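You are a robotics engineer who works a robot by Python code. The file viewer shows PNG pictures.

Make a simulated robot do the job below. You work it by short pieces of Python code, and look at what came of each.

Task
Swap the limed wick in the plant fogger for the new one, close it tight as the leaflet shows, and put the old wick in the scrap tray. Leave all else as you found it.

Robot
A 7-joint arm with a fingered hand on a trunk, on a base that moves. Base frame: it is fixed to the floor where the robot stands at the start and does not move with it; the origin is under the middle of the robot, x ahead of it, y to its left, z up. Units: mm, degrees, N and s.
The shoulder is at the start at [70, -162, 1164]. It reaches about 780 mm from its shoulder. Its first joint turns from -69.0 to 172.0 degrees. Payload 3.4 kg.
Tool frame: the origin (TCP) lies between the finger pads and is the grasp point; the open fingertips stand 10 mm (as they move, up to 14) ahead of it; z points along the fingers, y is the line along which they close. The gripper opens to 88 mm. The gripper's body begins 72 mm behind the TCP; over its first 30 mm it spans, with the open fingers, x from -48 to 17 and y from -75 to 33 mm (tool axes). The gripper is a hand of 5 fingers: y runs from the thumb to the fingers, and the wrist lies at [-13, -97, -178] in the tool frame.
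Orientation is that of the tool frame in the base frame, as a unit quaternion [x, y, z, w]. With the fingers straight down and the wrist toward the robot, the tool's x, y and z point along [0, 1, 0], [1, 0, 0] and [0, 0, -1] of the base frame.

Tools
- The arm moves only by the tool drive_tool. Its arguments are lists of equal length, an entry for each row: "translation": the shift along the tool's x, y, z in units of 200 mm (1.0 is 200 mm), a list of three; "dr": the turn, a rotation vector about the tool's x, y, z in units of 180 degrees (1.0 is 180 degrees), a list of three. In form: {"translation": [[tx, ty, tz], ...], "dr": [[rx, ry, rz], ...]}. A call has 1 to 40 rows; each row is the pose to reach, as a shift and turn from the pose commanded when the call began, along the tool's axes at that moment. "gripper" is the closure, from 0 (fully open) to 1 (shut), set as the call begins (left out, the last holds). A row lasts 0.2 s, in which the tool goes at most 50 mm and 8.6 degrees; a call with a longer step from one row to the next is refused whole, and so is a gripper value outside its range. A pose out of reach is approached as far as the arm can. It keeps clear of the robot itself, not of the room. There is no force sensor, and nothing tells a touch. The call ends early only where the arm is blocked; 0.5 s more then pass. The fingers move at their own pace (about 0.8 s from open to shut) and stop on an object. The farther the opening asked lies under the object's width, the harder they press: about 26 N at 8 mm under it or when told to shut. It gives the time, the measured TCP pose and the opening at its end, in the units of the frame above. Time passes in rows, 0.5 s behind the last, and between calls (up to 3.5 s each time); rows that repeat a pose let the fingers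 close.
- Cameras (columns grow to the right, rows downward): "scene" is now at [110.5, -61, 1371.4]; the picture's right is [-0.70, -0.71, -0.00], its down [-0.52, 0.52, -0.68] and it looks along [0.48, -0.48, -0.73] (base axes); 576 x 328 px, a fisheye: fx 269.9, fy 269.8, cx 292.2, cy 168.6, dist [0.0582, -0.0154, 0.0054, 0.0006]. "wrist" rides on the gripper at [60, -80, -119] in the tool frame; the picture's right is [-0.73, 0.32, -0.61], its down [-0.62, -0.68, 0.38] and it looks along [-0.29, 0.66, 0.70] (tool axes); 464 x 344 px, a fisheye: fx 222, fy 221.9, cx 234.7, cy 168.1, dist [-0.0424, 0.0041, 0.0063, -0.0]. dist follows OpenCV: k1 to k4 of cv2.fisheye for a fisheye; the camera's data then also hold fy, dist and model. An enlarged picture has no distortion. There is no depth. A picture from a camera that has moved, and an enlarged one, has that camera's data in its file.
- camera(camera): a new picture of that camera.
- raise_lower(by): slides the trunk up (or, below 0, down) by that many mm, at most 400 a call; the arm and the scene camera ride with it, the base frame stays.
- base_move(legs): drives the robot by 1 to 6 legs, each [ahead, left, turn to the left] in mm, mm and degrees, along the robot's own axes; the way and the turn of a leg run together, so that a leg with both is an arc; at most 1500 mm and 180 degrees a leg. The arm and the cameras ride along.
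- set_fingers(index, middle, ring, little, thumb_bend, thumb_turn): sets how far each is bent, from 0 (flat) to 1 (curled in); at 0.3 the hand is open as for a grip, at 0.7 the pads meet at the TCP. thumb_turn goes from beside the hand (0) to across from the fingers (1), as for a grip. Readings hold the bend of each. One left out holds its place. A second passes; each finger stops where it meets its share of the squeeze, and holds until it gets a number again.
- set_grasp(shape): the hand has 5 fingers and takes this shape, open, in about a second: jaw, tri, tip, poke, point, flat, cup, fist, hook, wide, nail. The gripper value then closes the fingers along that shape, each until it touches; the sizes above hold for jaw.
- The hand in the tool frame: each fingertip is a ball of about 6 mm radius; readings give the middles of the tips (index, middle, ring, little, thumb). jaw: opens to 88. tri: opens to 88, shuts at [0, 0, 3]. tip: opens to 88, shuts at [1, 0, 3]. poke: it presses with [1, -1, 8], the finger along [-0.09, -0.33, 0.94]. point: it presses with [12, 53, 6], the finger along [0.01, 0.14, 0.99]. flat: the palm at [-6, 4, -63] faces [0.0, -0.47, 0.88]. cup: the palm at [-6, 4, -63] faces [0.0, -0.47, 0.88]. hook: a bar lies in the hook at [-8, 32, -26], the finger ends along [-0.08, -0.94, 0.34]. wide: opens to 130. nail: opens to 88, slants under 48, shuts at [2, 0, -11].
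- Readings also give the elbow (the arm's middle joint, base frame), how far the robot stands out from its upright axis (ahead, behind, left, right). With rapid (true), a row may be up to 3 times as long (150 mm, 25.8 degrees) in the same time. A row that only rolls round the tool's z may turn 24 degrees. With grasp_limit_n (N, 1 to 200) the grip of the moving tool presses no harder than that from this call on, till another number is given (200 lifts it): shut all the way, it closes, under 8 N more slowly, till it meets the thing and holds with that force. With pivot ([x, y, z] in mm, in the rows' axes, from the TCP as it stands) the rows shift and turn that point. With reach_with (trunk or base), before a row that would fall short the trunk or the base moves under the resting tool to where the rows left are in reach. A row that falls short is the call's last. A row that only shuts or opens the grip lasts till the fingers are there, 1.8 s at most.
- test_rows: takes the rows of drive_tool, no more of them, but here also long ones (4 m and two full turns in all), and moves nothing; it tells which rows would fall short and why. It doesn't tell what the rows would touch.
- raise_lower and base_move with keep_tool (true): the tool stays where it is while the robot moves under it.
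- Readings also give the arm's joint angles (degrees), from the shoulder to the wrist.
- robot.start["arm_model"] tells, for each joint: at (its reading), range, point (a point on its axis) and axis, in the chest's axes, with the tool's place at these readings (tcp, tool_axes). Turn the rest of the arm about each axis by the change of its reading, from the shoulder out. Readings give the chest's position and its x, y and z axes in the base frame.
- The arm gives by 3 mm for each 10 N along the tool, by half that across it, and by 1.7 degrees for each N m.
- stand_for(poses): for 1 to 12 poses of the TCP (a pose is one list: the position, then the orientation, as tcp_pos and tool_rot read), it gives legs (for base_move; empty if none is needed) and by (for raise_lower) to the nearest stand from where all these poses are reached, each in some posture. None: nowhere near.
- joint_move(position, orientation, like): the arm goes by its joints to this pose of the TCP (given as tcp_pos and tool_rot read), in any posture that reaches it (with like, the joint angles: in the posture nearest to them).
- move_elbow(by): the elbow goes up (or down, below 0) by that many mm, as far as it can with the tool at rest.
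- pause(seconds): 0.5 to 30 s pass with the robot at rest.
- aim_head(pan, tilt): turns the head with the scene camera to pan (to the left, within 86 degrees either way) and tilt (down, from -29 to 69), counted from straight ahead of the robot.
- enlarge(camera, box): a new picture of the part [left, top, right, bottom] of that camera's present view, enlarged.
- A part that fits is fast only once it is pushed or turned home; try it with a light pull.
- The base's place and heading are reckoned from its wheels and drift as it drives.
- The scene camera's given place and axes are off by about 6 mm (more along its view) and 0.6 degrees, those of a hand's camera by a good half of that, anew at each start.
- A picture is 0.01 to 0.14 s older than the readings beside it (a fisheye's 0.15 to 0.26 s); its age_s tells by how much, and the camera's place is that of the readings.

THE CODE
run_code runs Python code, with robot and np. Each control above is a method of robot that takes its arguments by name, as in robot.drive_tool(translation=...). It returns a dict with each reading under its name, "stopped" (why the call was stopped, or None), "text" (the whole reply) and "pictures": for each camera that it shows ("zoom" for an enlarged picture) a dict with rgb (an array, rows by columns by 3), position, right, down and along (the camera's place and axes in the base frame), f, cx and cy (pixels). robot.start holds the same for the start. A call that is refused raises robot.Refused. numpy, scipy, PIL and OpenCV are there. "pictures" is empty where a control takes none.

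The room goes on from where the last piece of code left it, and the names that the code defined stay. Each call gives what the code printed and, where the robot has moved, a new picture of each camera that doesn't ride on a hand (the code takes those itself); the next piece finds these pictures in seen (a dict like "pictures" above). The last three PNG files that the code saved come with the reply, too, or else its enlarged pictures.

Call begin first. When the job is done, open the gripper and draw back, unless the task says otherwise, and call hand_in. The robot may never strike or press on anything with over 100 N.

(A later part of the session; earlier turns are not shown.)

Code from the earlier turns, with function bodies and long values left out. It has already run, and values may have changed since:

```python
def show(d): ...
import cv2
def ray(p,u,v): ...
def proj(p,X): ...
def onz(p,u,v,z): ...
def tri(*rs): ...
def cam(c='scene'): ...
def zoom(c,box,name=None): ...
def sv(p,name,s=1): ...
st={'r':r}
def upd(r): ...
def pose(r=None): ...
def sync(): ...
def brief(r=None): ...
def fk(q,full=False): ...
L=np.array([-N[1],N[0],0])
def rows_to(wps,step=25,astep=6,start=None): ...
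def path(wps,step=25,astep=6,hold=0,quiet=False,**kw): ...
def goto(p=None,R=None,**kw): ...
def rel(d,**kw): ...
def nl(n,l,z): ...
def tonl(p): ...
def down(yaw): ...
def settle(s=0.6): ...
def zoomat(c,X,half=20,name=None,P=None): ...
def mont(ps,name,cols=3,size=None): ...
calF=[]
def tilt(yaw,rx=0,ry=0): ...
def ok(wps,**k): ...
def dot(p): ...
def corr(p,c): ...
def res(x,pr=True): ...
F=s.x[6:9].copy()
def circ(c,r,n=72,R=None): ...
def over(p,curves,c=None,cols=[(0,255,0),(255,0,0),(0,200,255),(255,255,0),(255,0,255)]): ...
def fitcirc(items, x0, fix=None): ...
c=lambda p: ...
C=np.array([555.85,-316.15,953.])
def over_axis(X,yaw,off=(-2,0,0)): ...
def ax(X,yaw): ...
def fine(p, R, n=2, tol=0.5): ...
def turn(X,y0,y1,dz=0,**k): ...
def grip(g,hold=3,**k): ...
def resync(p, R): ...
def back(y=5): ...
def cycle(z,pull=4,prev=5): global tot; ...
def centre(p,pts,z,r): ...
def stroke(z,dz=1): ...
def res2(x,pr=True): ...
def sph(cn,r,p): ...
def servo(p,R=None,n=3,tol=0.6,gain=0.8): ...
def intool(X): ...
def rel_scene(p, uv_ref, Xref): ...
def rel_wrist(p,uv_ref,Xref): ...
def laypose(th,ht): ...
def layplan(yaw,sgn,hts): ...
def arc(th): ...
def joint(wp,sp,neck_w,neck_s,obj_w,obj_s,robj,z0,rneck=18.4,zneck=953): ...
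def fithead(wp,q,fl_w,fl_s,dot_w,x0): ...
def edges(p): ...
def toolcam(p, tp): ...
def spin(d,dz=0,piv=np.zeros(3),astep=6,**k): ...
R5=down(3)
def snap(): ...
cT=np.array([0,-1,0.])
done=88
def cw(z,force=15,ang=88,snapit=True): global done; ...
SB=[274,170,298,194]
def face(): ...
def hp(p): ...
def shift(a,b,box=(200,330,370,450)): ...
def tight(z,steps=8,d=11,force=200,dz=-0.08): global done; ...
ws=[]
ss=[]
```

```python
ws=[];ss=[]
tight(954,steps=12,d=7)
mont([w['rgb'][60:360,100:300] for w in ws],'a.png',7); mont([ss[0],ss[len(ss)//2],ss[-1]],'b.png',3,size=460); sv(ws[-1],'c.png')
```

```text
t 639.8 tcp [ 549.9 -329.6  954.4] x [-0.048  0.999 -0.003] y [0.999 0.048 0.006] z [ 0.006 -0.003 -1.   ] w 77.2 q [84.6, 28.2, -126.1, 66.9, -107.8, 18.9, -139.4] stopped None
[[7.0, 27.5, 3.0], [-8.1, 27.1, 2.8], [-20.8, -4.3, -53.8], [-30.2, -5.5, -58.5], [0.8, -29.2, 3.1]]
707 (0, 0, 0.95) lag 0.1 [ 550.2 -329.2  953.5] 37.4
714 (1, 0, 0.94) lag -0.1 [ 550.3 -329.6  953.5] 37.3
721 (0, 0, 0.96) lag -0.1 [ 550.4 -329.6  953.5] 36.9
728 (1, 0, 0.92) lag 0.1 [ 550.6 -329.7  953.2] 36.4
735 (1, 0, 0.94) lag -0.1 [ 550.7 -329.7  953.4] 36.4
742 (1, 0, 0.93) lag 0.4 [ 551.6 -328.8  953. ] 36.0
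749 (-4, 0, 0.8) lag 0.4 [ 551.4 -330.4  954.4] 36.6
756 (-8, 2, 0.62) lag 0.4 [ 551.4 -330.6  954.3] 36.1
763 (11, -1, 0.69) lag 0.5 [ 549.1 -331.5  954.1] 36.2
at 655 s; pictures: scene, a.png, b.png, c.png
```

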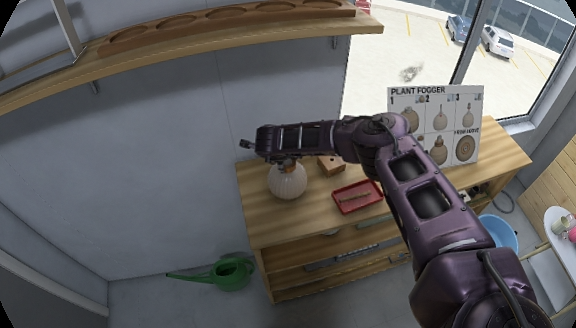

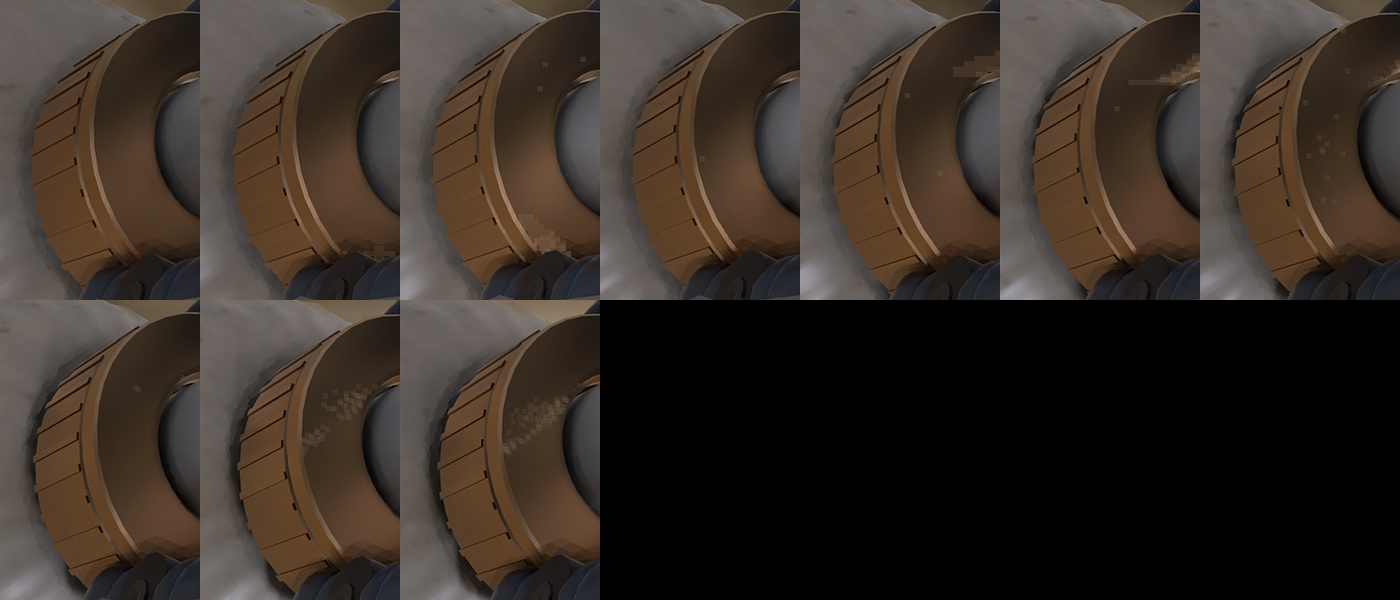

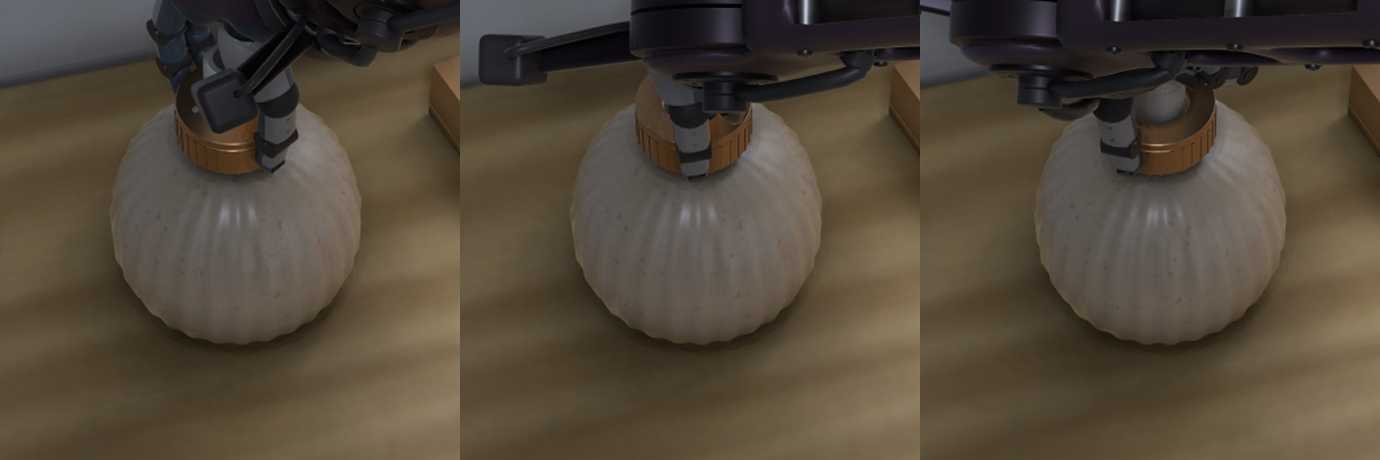

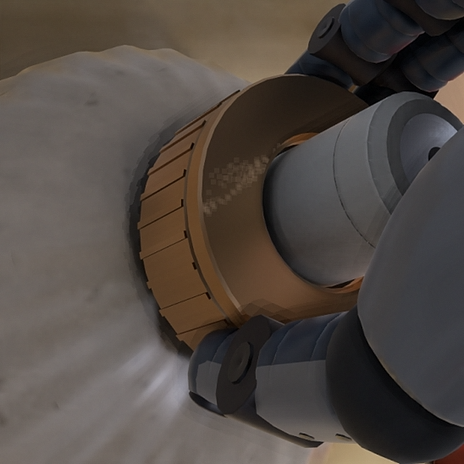

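```python
def enh(p): 
    h=hp(p); return np.clip(128+h*18,0,255).astype(np.uint8)[...,None].repeat(3,2)[230:440,130:470]
ims=[cv2.resize(enh(s_),None,fx=1.35,fy=1.35) for s_ in (ss[0],ss[5],ss[6],ss[7],ss[8],ss[9])]
mont(ims,'a.png',3)
print([s_['position'] for s_ in (ss[0],ss[9])], proj(ss[9],[549.4,-329.2,890]),proj(ss[9],np.array([549.4,-329.2,890])+L*65))
```

```text
[array([ 116.3,  -61.9, 1532.7]), array([ 116.2,  -62.6, 1532.7])] [302.297 236.036] [135.172 271.985]
at 655 s; pictures: a.png
```

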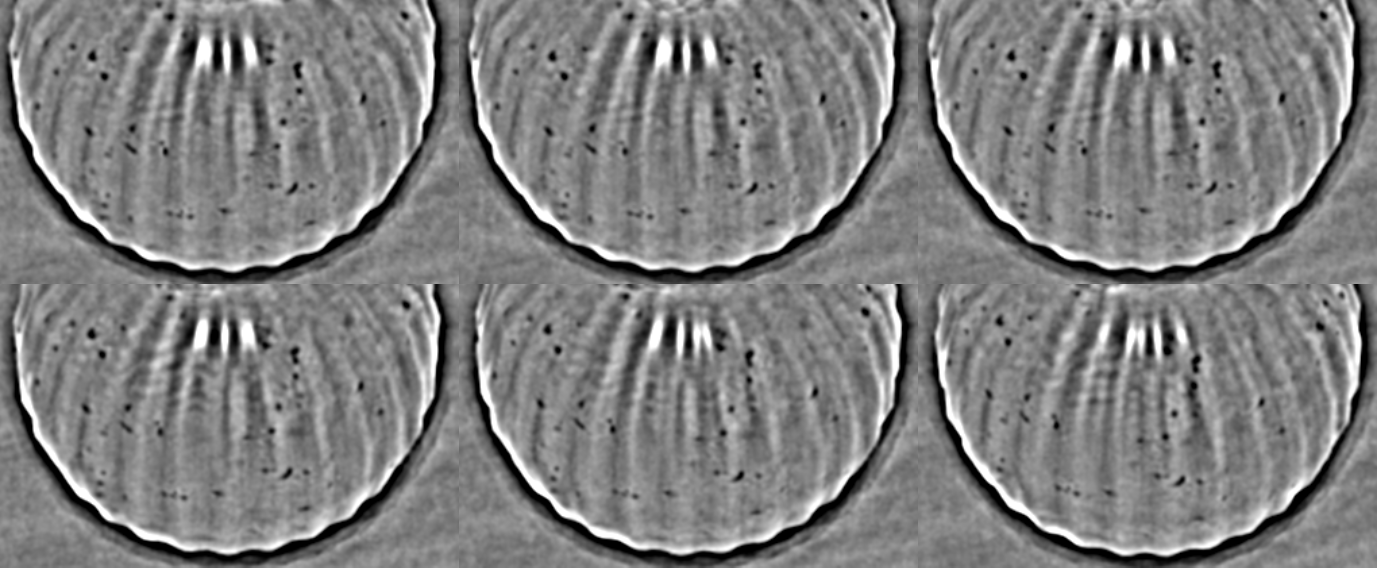

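```python
yw=lambda R:np.degrees(np.arctan2(*R.apply([0,1,0])[[1,0]]))
ws2=[ws[-1]];ss2=[ss[-1]]
rel([0,0,-3.5],step=2,quiet=True); settle(0.6); brief(); ws2.append(zoom('wrist',[160,155,270,265])); ss2.append(face())
for i in range(2):
    spin(-6,0,cT,astep=3,quiet=True); settle(0.7); done+=6
    ws2.append(zoom('wrist',[160,155,270,265])); ss2.append(face())
    print(done,'lag',round(yw(pose()[1])-yw(st['cR']),1),pose()[0],st['r']['fingertips'])
mont([cv2.resize(enh(s_),None,fx=1.35,fy=1.35) for s_ in ss2],'a.png',2)
mont(ws2,'b.png',2)
```

```text
t 656.3 tcp [ 549.  -331.6  953.7] x [0.86  0.51  0.004] y [ 0.509 -0.86   0.009] z [ 0.008 -0.006 -1.   ] w 36.2 q [77.3, 18.3, -111.6, 62.5, -131.0, 66.4, -73.5] stopped None
769 lag 1.1 [ 549.1 -331.7  953.6] [[7.0, 26.2, 2.2], [-7.3, 27.9, 3.8], [-20.7, -3.4, -54.9], [-30.5, -4.7, -59.7], [-0.1, -29.2, 1.9]]
775 lag 0.2 [ 549.8 -330.8  951.8] [[5.5, 26.1, 3.0], [-8.2, 25.8, 2.7], [-20.7, -3.4, -54.9], [-30.5, -4.7, -59.7], [4.3, -28.3, 1.9]]
at 659 s; pictures: scene, a.png, b.png
```

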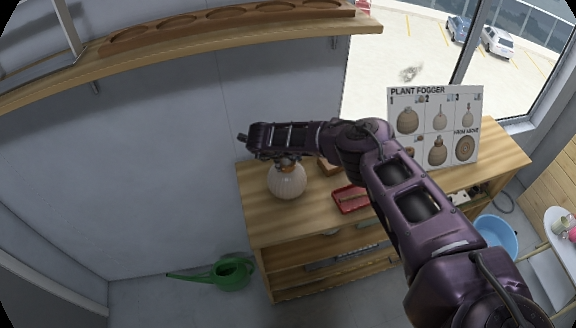

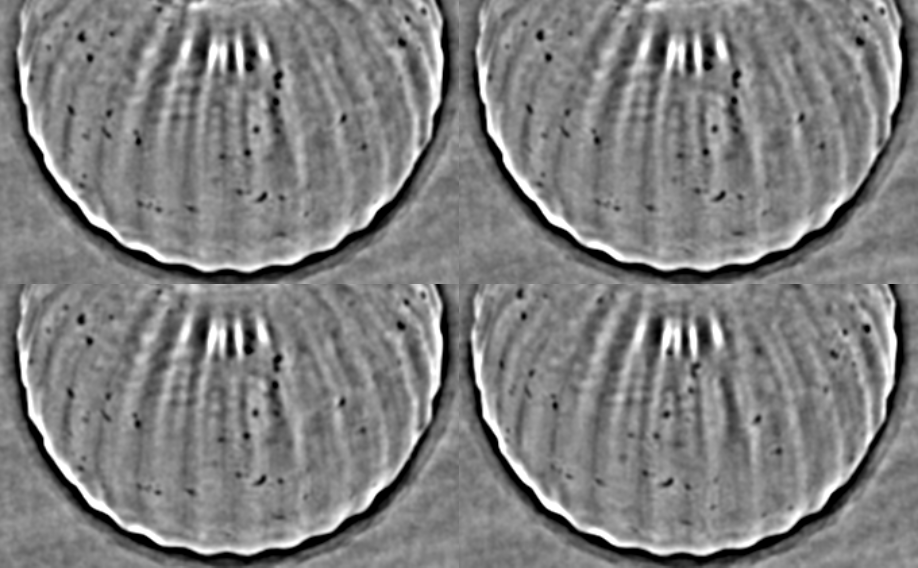

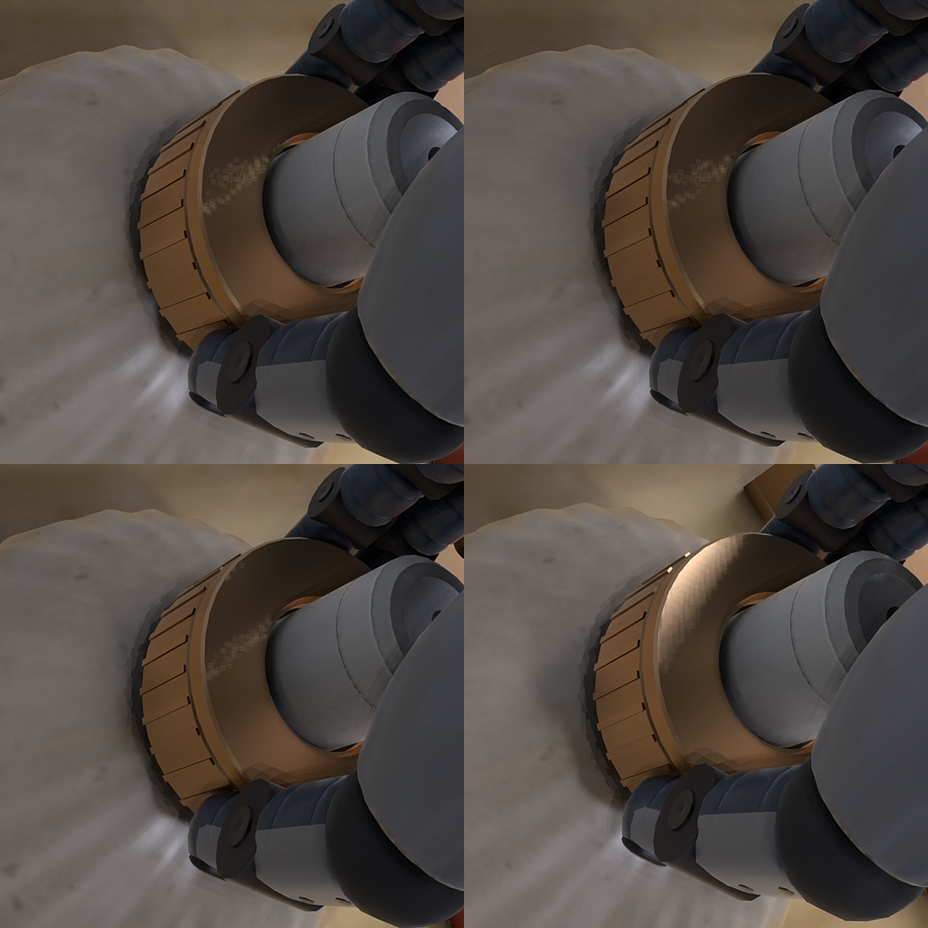

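```python
rel([0,0,2.5],step=2,quiet=True)
grip(0.1); settle(0.7); brief(); f_end=face()
rel([0,0,78],step=12,quiet=True)
hv=[]
Fn=np.r_[C[:2],989.8]
for R,off in [(down(-80),(90,10,70)),(down(-40),(40,90,60)),(down(-18),(50,0,60)),(tilt(-40,-15,-20),(80,30,70))]:
    p=Fn-R.apply(off); goto(p,R,quiet=True); settle(0.8); hv.append(zoomat('wrist',Fn,30))
mont([calF[0],calF[2],calF[3],calF[7]]+hv,'a.png',4,size=350); mont(hv,'b.png',2); sv(cv2.resize(enh(f_end),None,fx=1.35,fy=1.35),'c.png')
```

```text
t 662.4 tcp [ 548.9 -329.8  951.4] x [ 0.953  0.304 -0.002] y [ 0.304 -0.953 -0.002] z [-0.002  0.002 -1.   ] w 78.7 q [76.0, 13.4, -109.6, 54.3, -126.9, 73.2, -68.3] stopped None
at 674 s; pictures: scene, a.png, b.png, c.png
```

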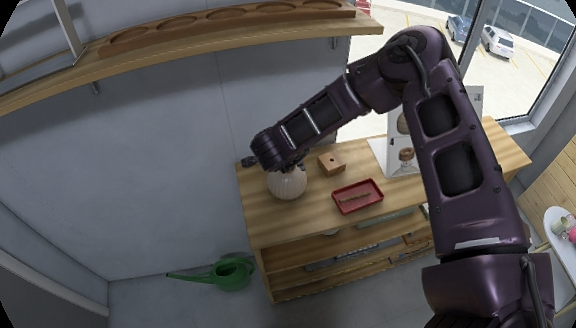

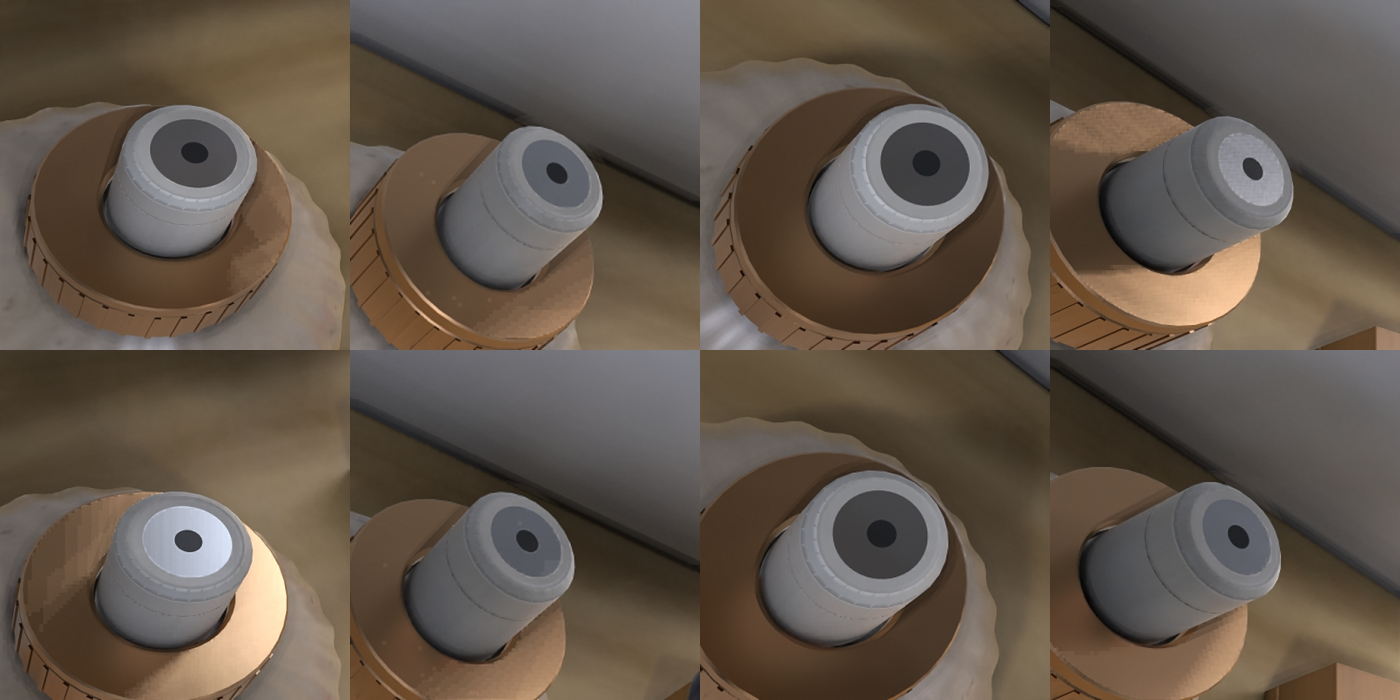

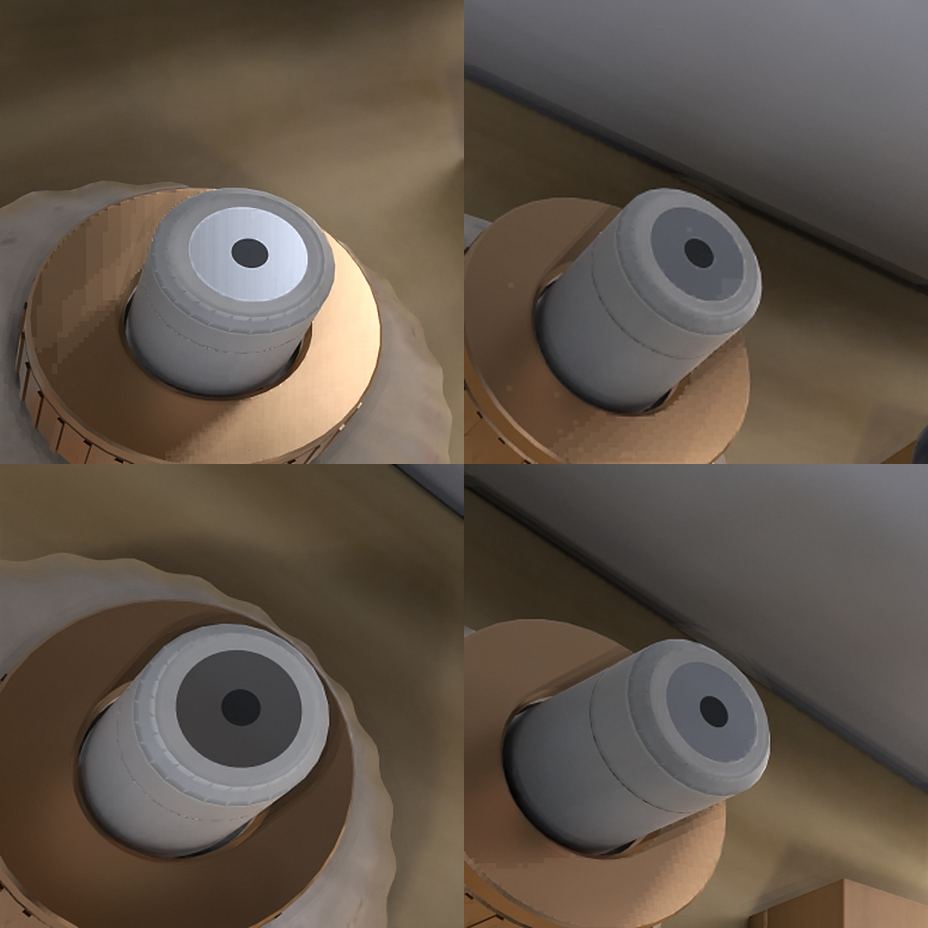

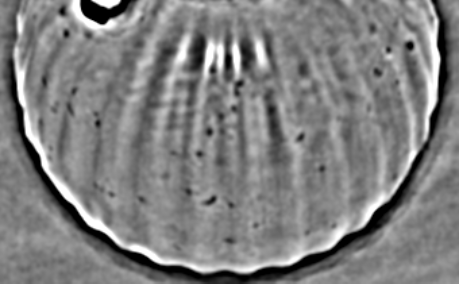

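```python
def depth(p,dotuv,pts,r=25.2):
    q=c(p); D=onz(q,*dotuv,988.5)
    x,e=fitcirc([(q,pts)],[*D[:2],961,r],fix={0:D[0],1:D[1],3:r}); return round(988.5-x[2],2),e
print('before',depth(calF[7],(268.3,223.4),[(90,135),(30,150),(279,330),(250,405),(165,432)]))
print('after ',depth(hv[3],(714-464,711.5-464),[(530-464,619-464),(470-464,633-464),(725-464,820-464),(695-464,897-464),(610-464,924-464)]))
print('before',depth(calF[2],(273.8,229.3),[(140,177),(47,245),(322,350),(290,420),(200,450)]))
print('after ',depth(hv[1],(699.5-464,253.5),[(565-464,198),(468-464,265),(749-464,380),(720-464,448)]))
print(tri(*[ray(c(p),*u) for p,u in zip(hv,[(249,253.5),(699.5-464,253.5),(239,707-464),(714-464,711.5-464)])]), F)
path([(nl(500,-150,1075),down(-40)),(nl(420,-60,1075),down(-30))],quiet=True)
r=upd(robot.set_grasp(shape='jaw')); grip(0.0,grasp_limit_n=200); settle(1.0); brief()
robot.aim_head(pan=-20,tilt=50); settle(0.6)
zoom('scene',[235,110,435,260],'a.png'); sv(cam('wrist'),'b.png',2)
```

```text
before (np.float64(27.46), array([ 0.13,  0.69, -0.02,  0.64,  0.47]))
after  (np.float64(27.33), array([ 0.12,  0.78, -0.23,  0.4 , -0.19]))
before (np.float64(28.07), array([ 0.36,  0.51,  0.39, -0.53,  0.54]))
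after  (np.float64(27.55), array([-0.01,  0.08,  0.1 , -0.34]))
(array([ 547.323, -328.8  ,  990.014]), [0.9, 0.1, 0.8, 0.6]) [ 555.77  -316.017  989.845]
t 680.0 tcp [ 381.5 -181.6 1072.1] x [ 0.504  0.864 -0.003] y [ 0.864 -0.504  0.001] z [-0.001 -0.003 -1.   ] w 81.4 q [110.7, 19.2, -132.2, 131.9, -130.9, 74.9, -44.4] stopped None
at 682 s; pictures: scene, a.png, b.png
```

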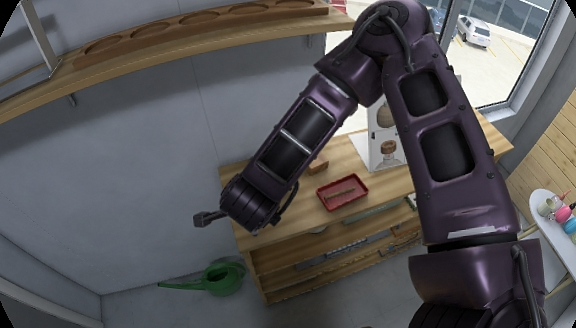

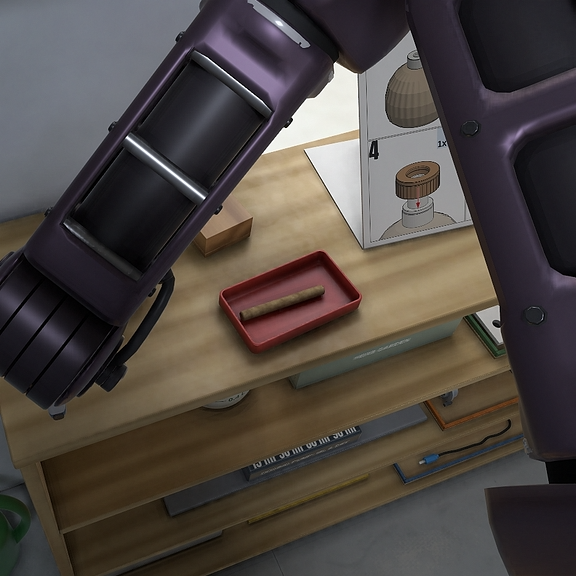

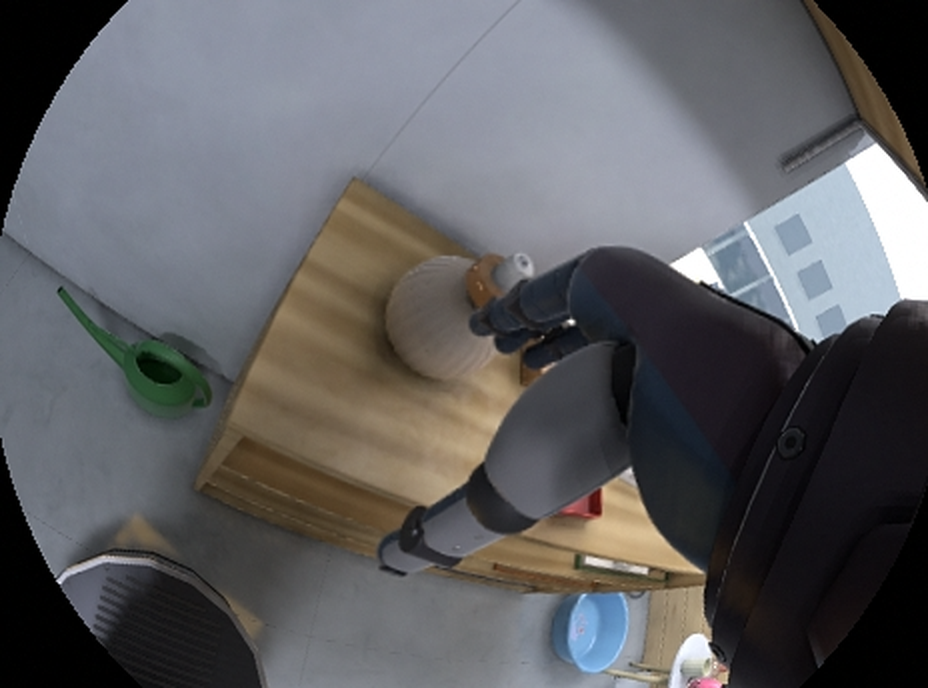

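```python
w=[(nl(470,-330,1130),down(-25))]
print(ok(w))
path(w); settle(1.0)
zoom('scene',[225,115,395,255],'a.png'); zoomat('scene',np.r_[C[:2],920],28,'b.png'); sv(cam('wrist'),'c.png',2)
```

```text
every row is in reach
t 687.3 tcp [ 344.  -452.9 1127.9] x [0.43  0.903 0.005] y [ 0.903 -0.43   0.003] z [ 0.005  0.003 -1.   ] w 81.4 q [111.8, 79.3, -120.2, 119.1, -122.0, 56.8, -122.1] stopped None
at 689 s; pictures: scene, a.png, b.png, c.png
```

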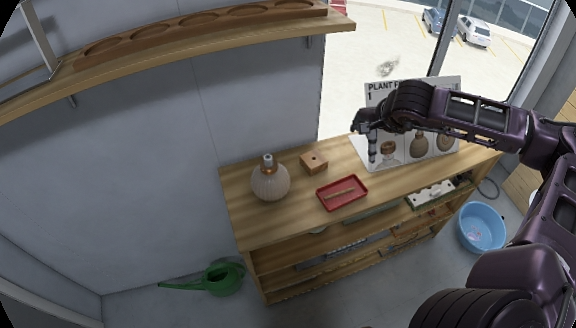

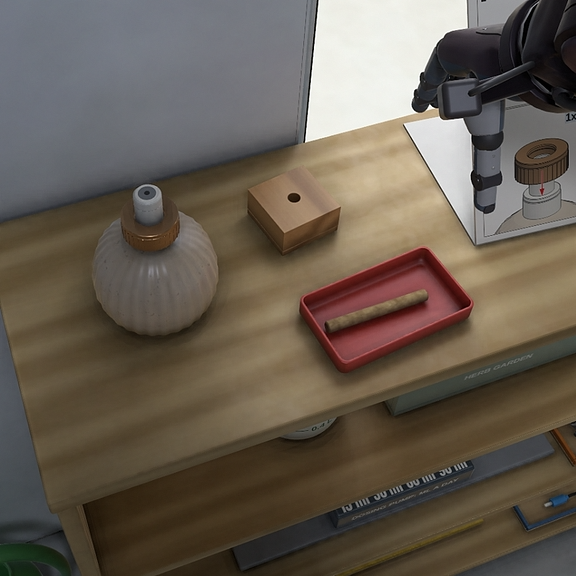

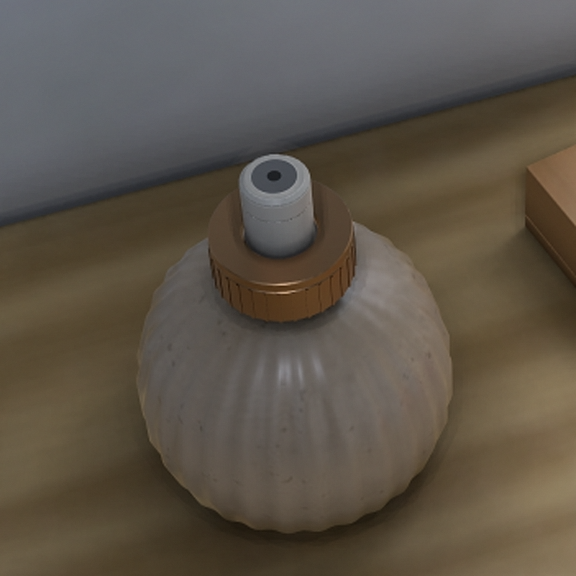

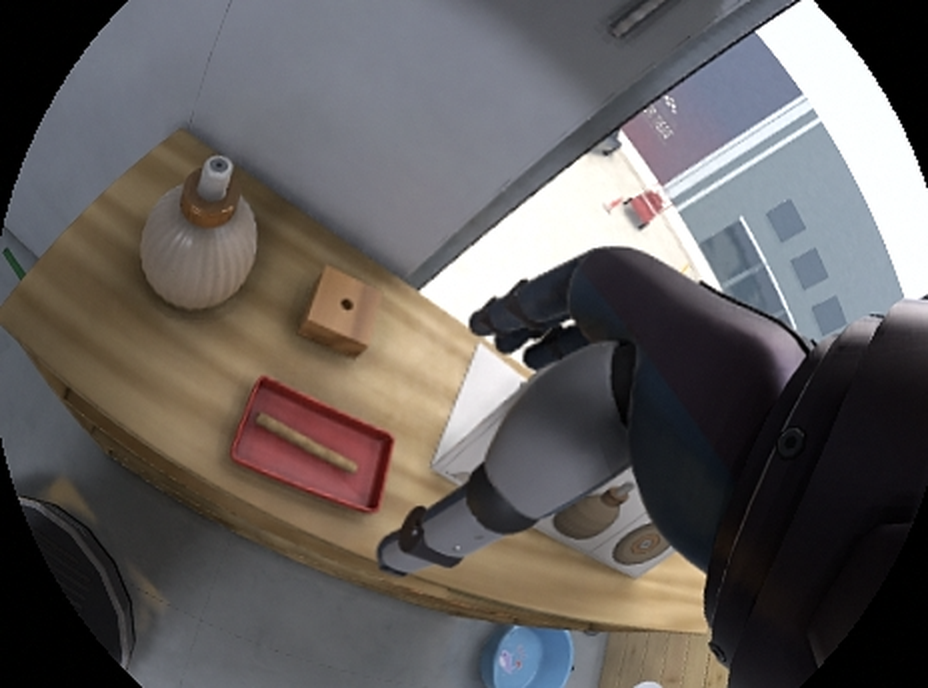

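Request:
hand_in()

```text
Handed in.
```

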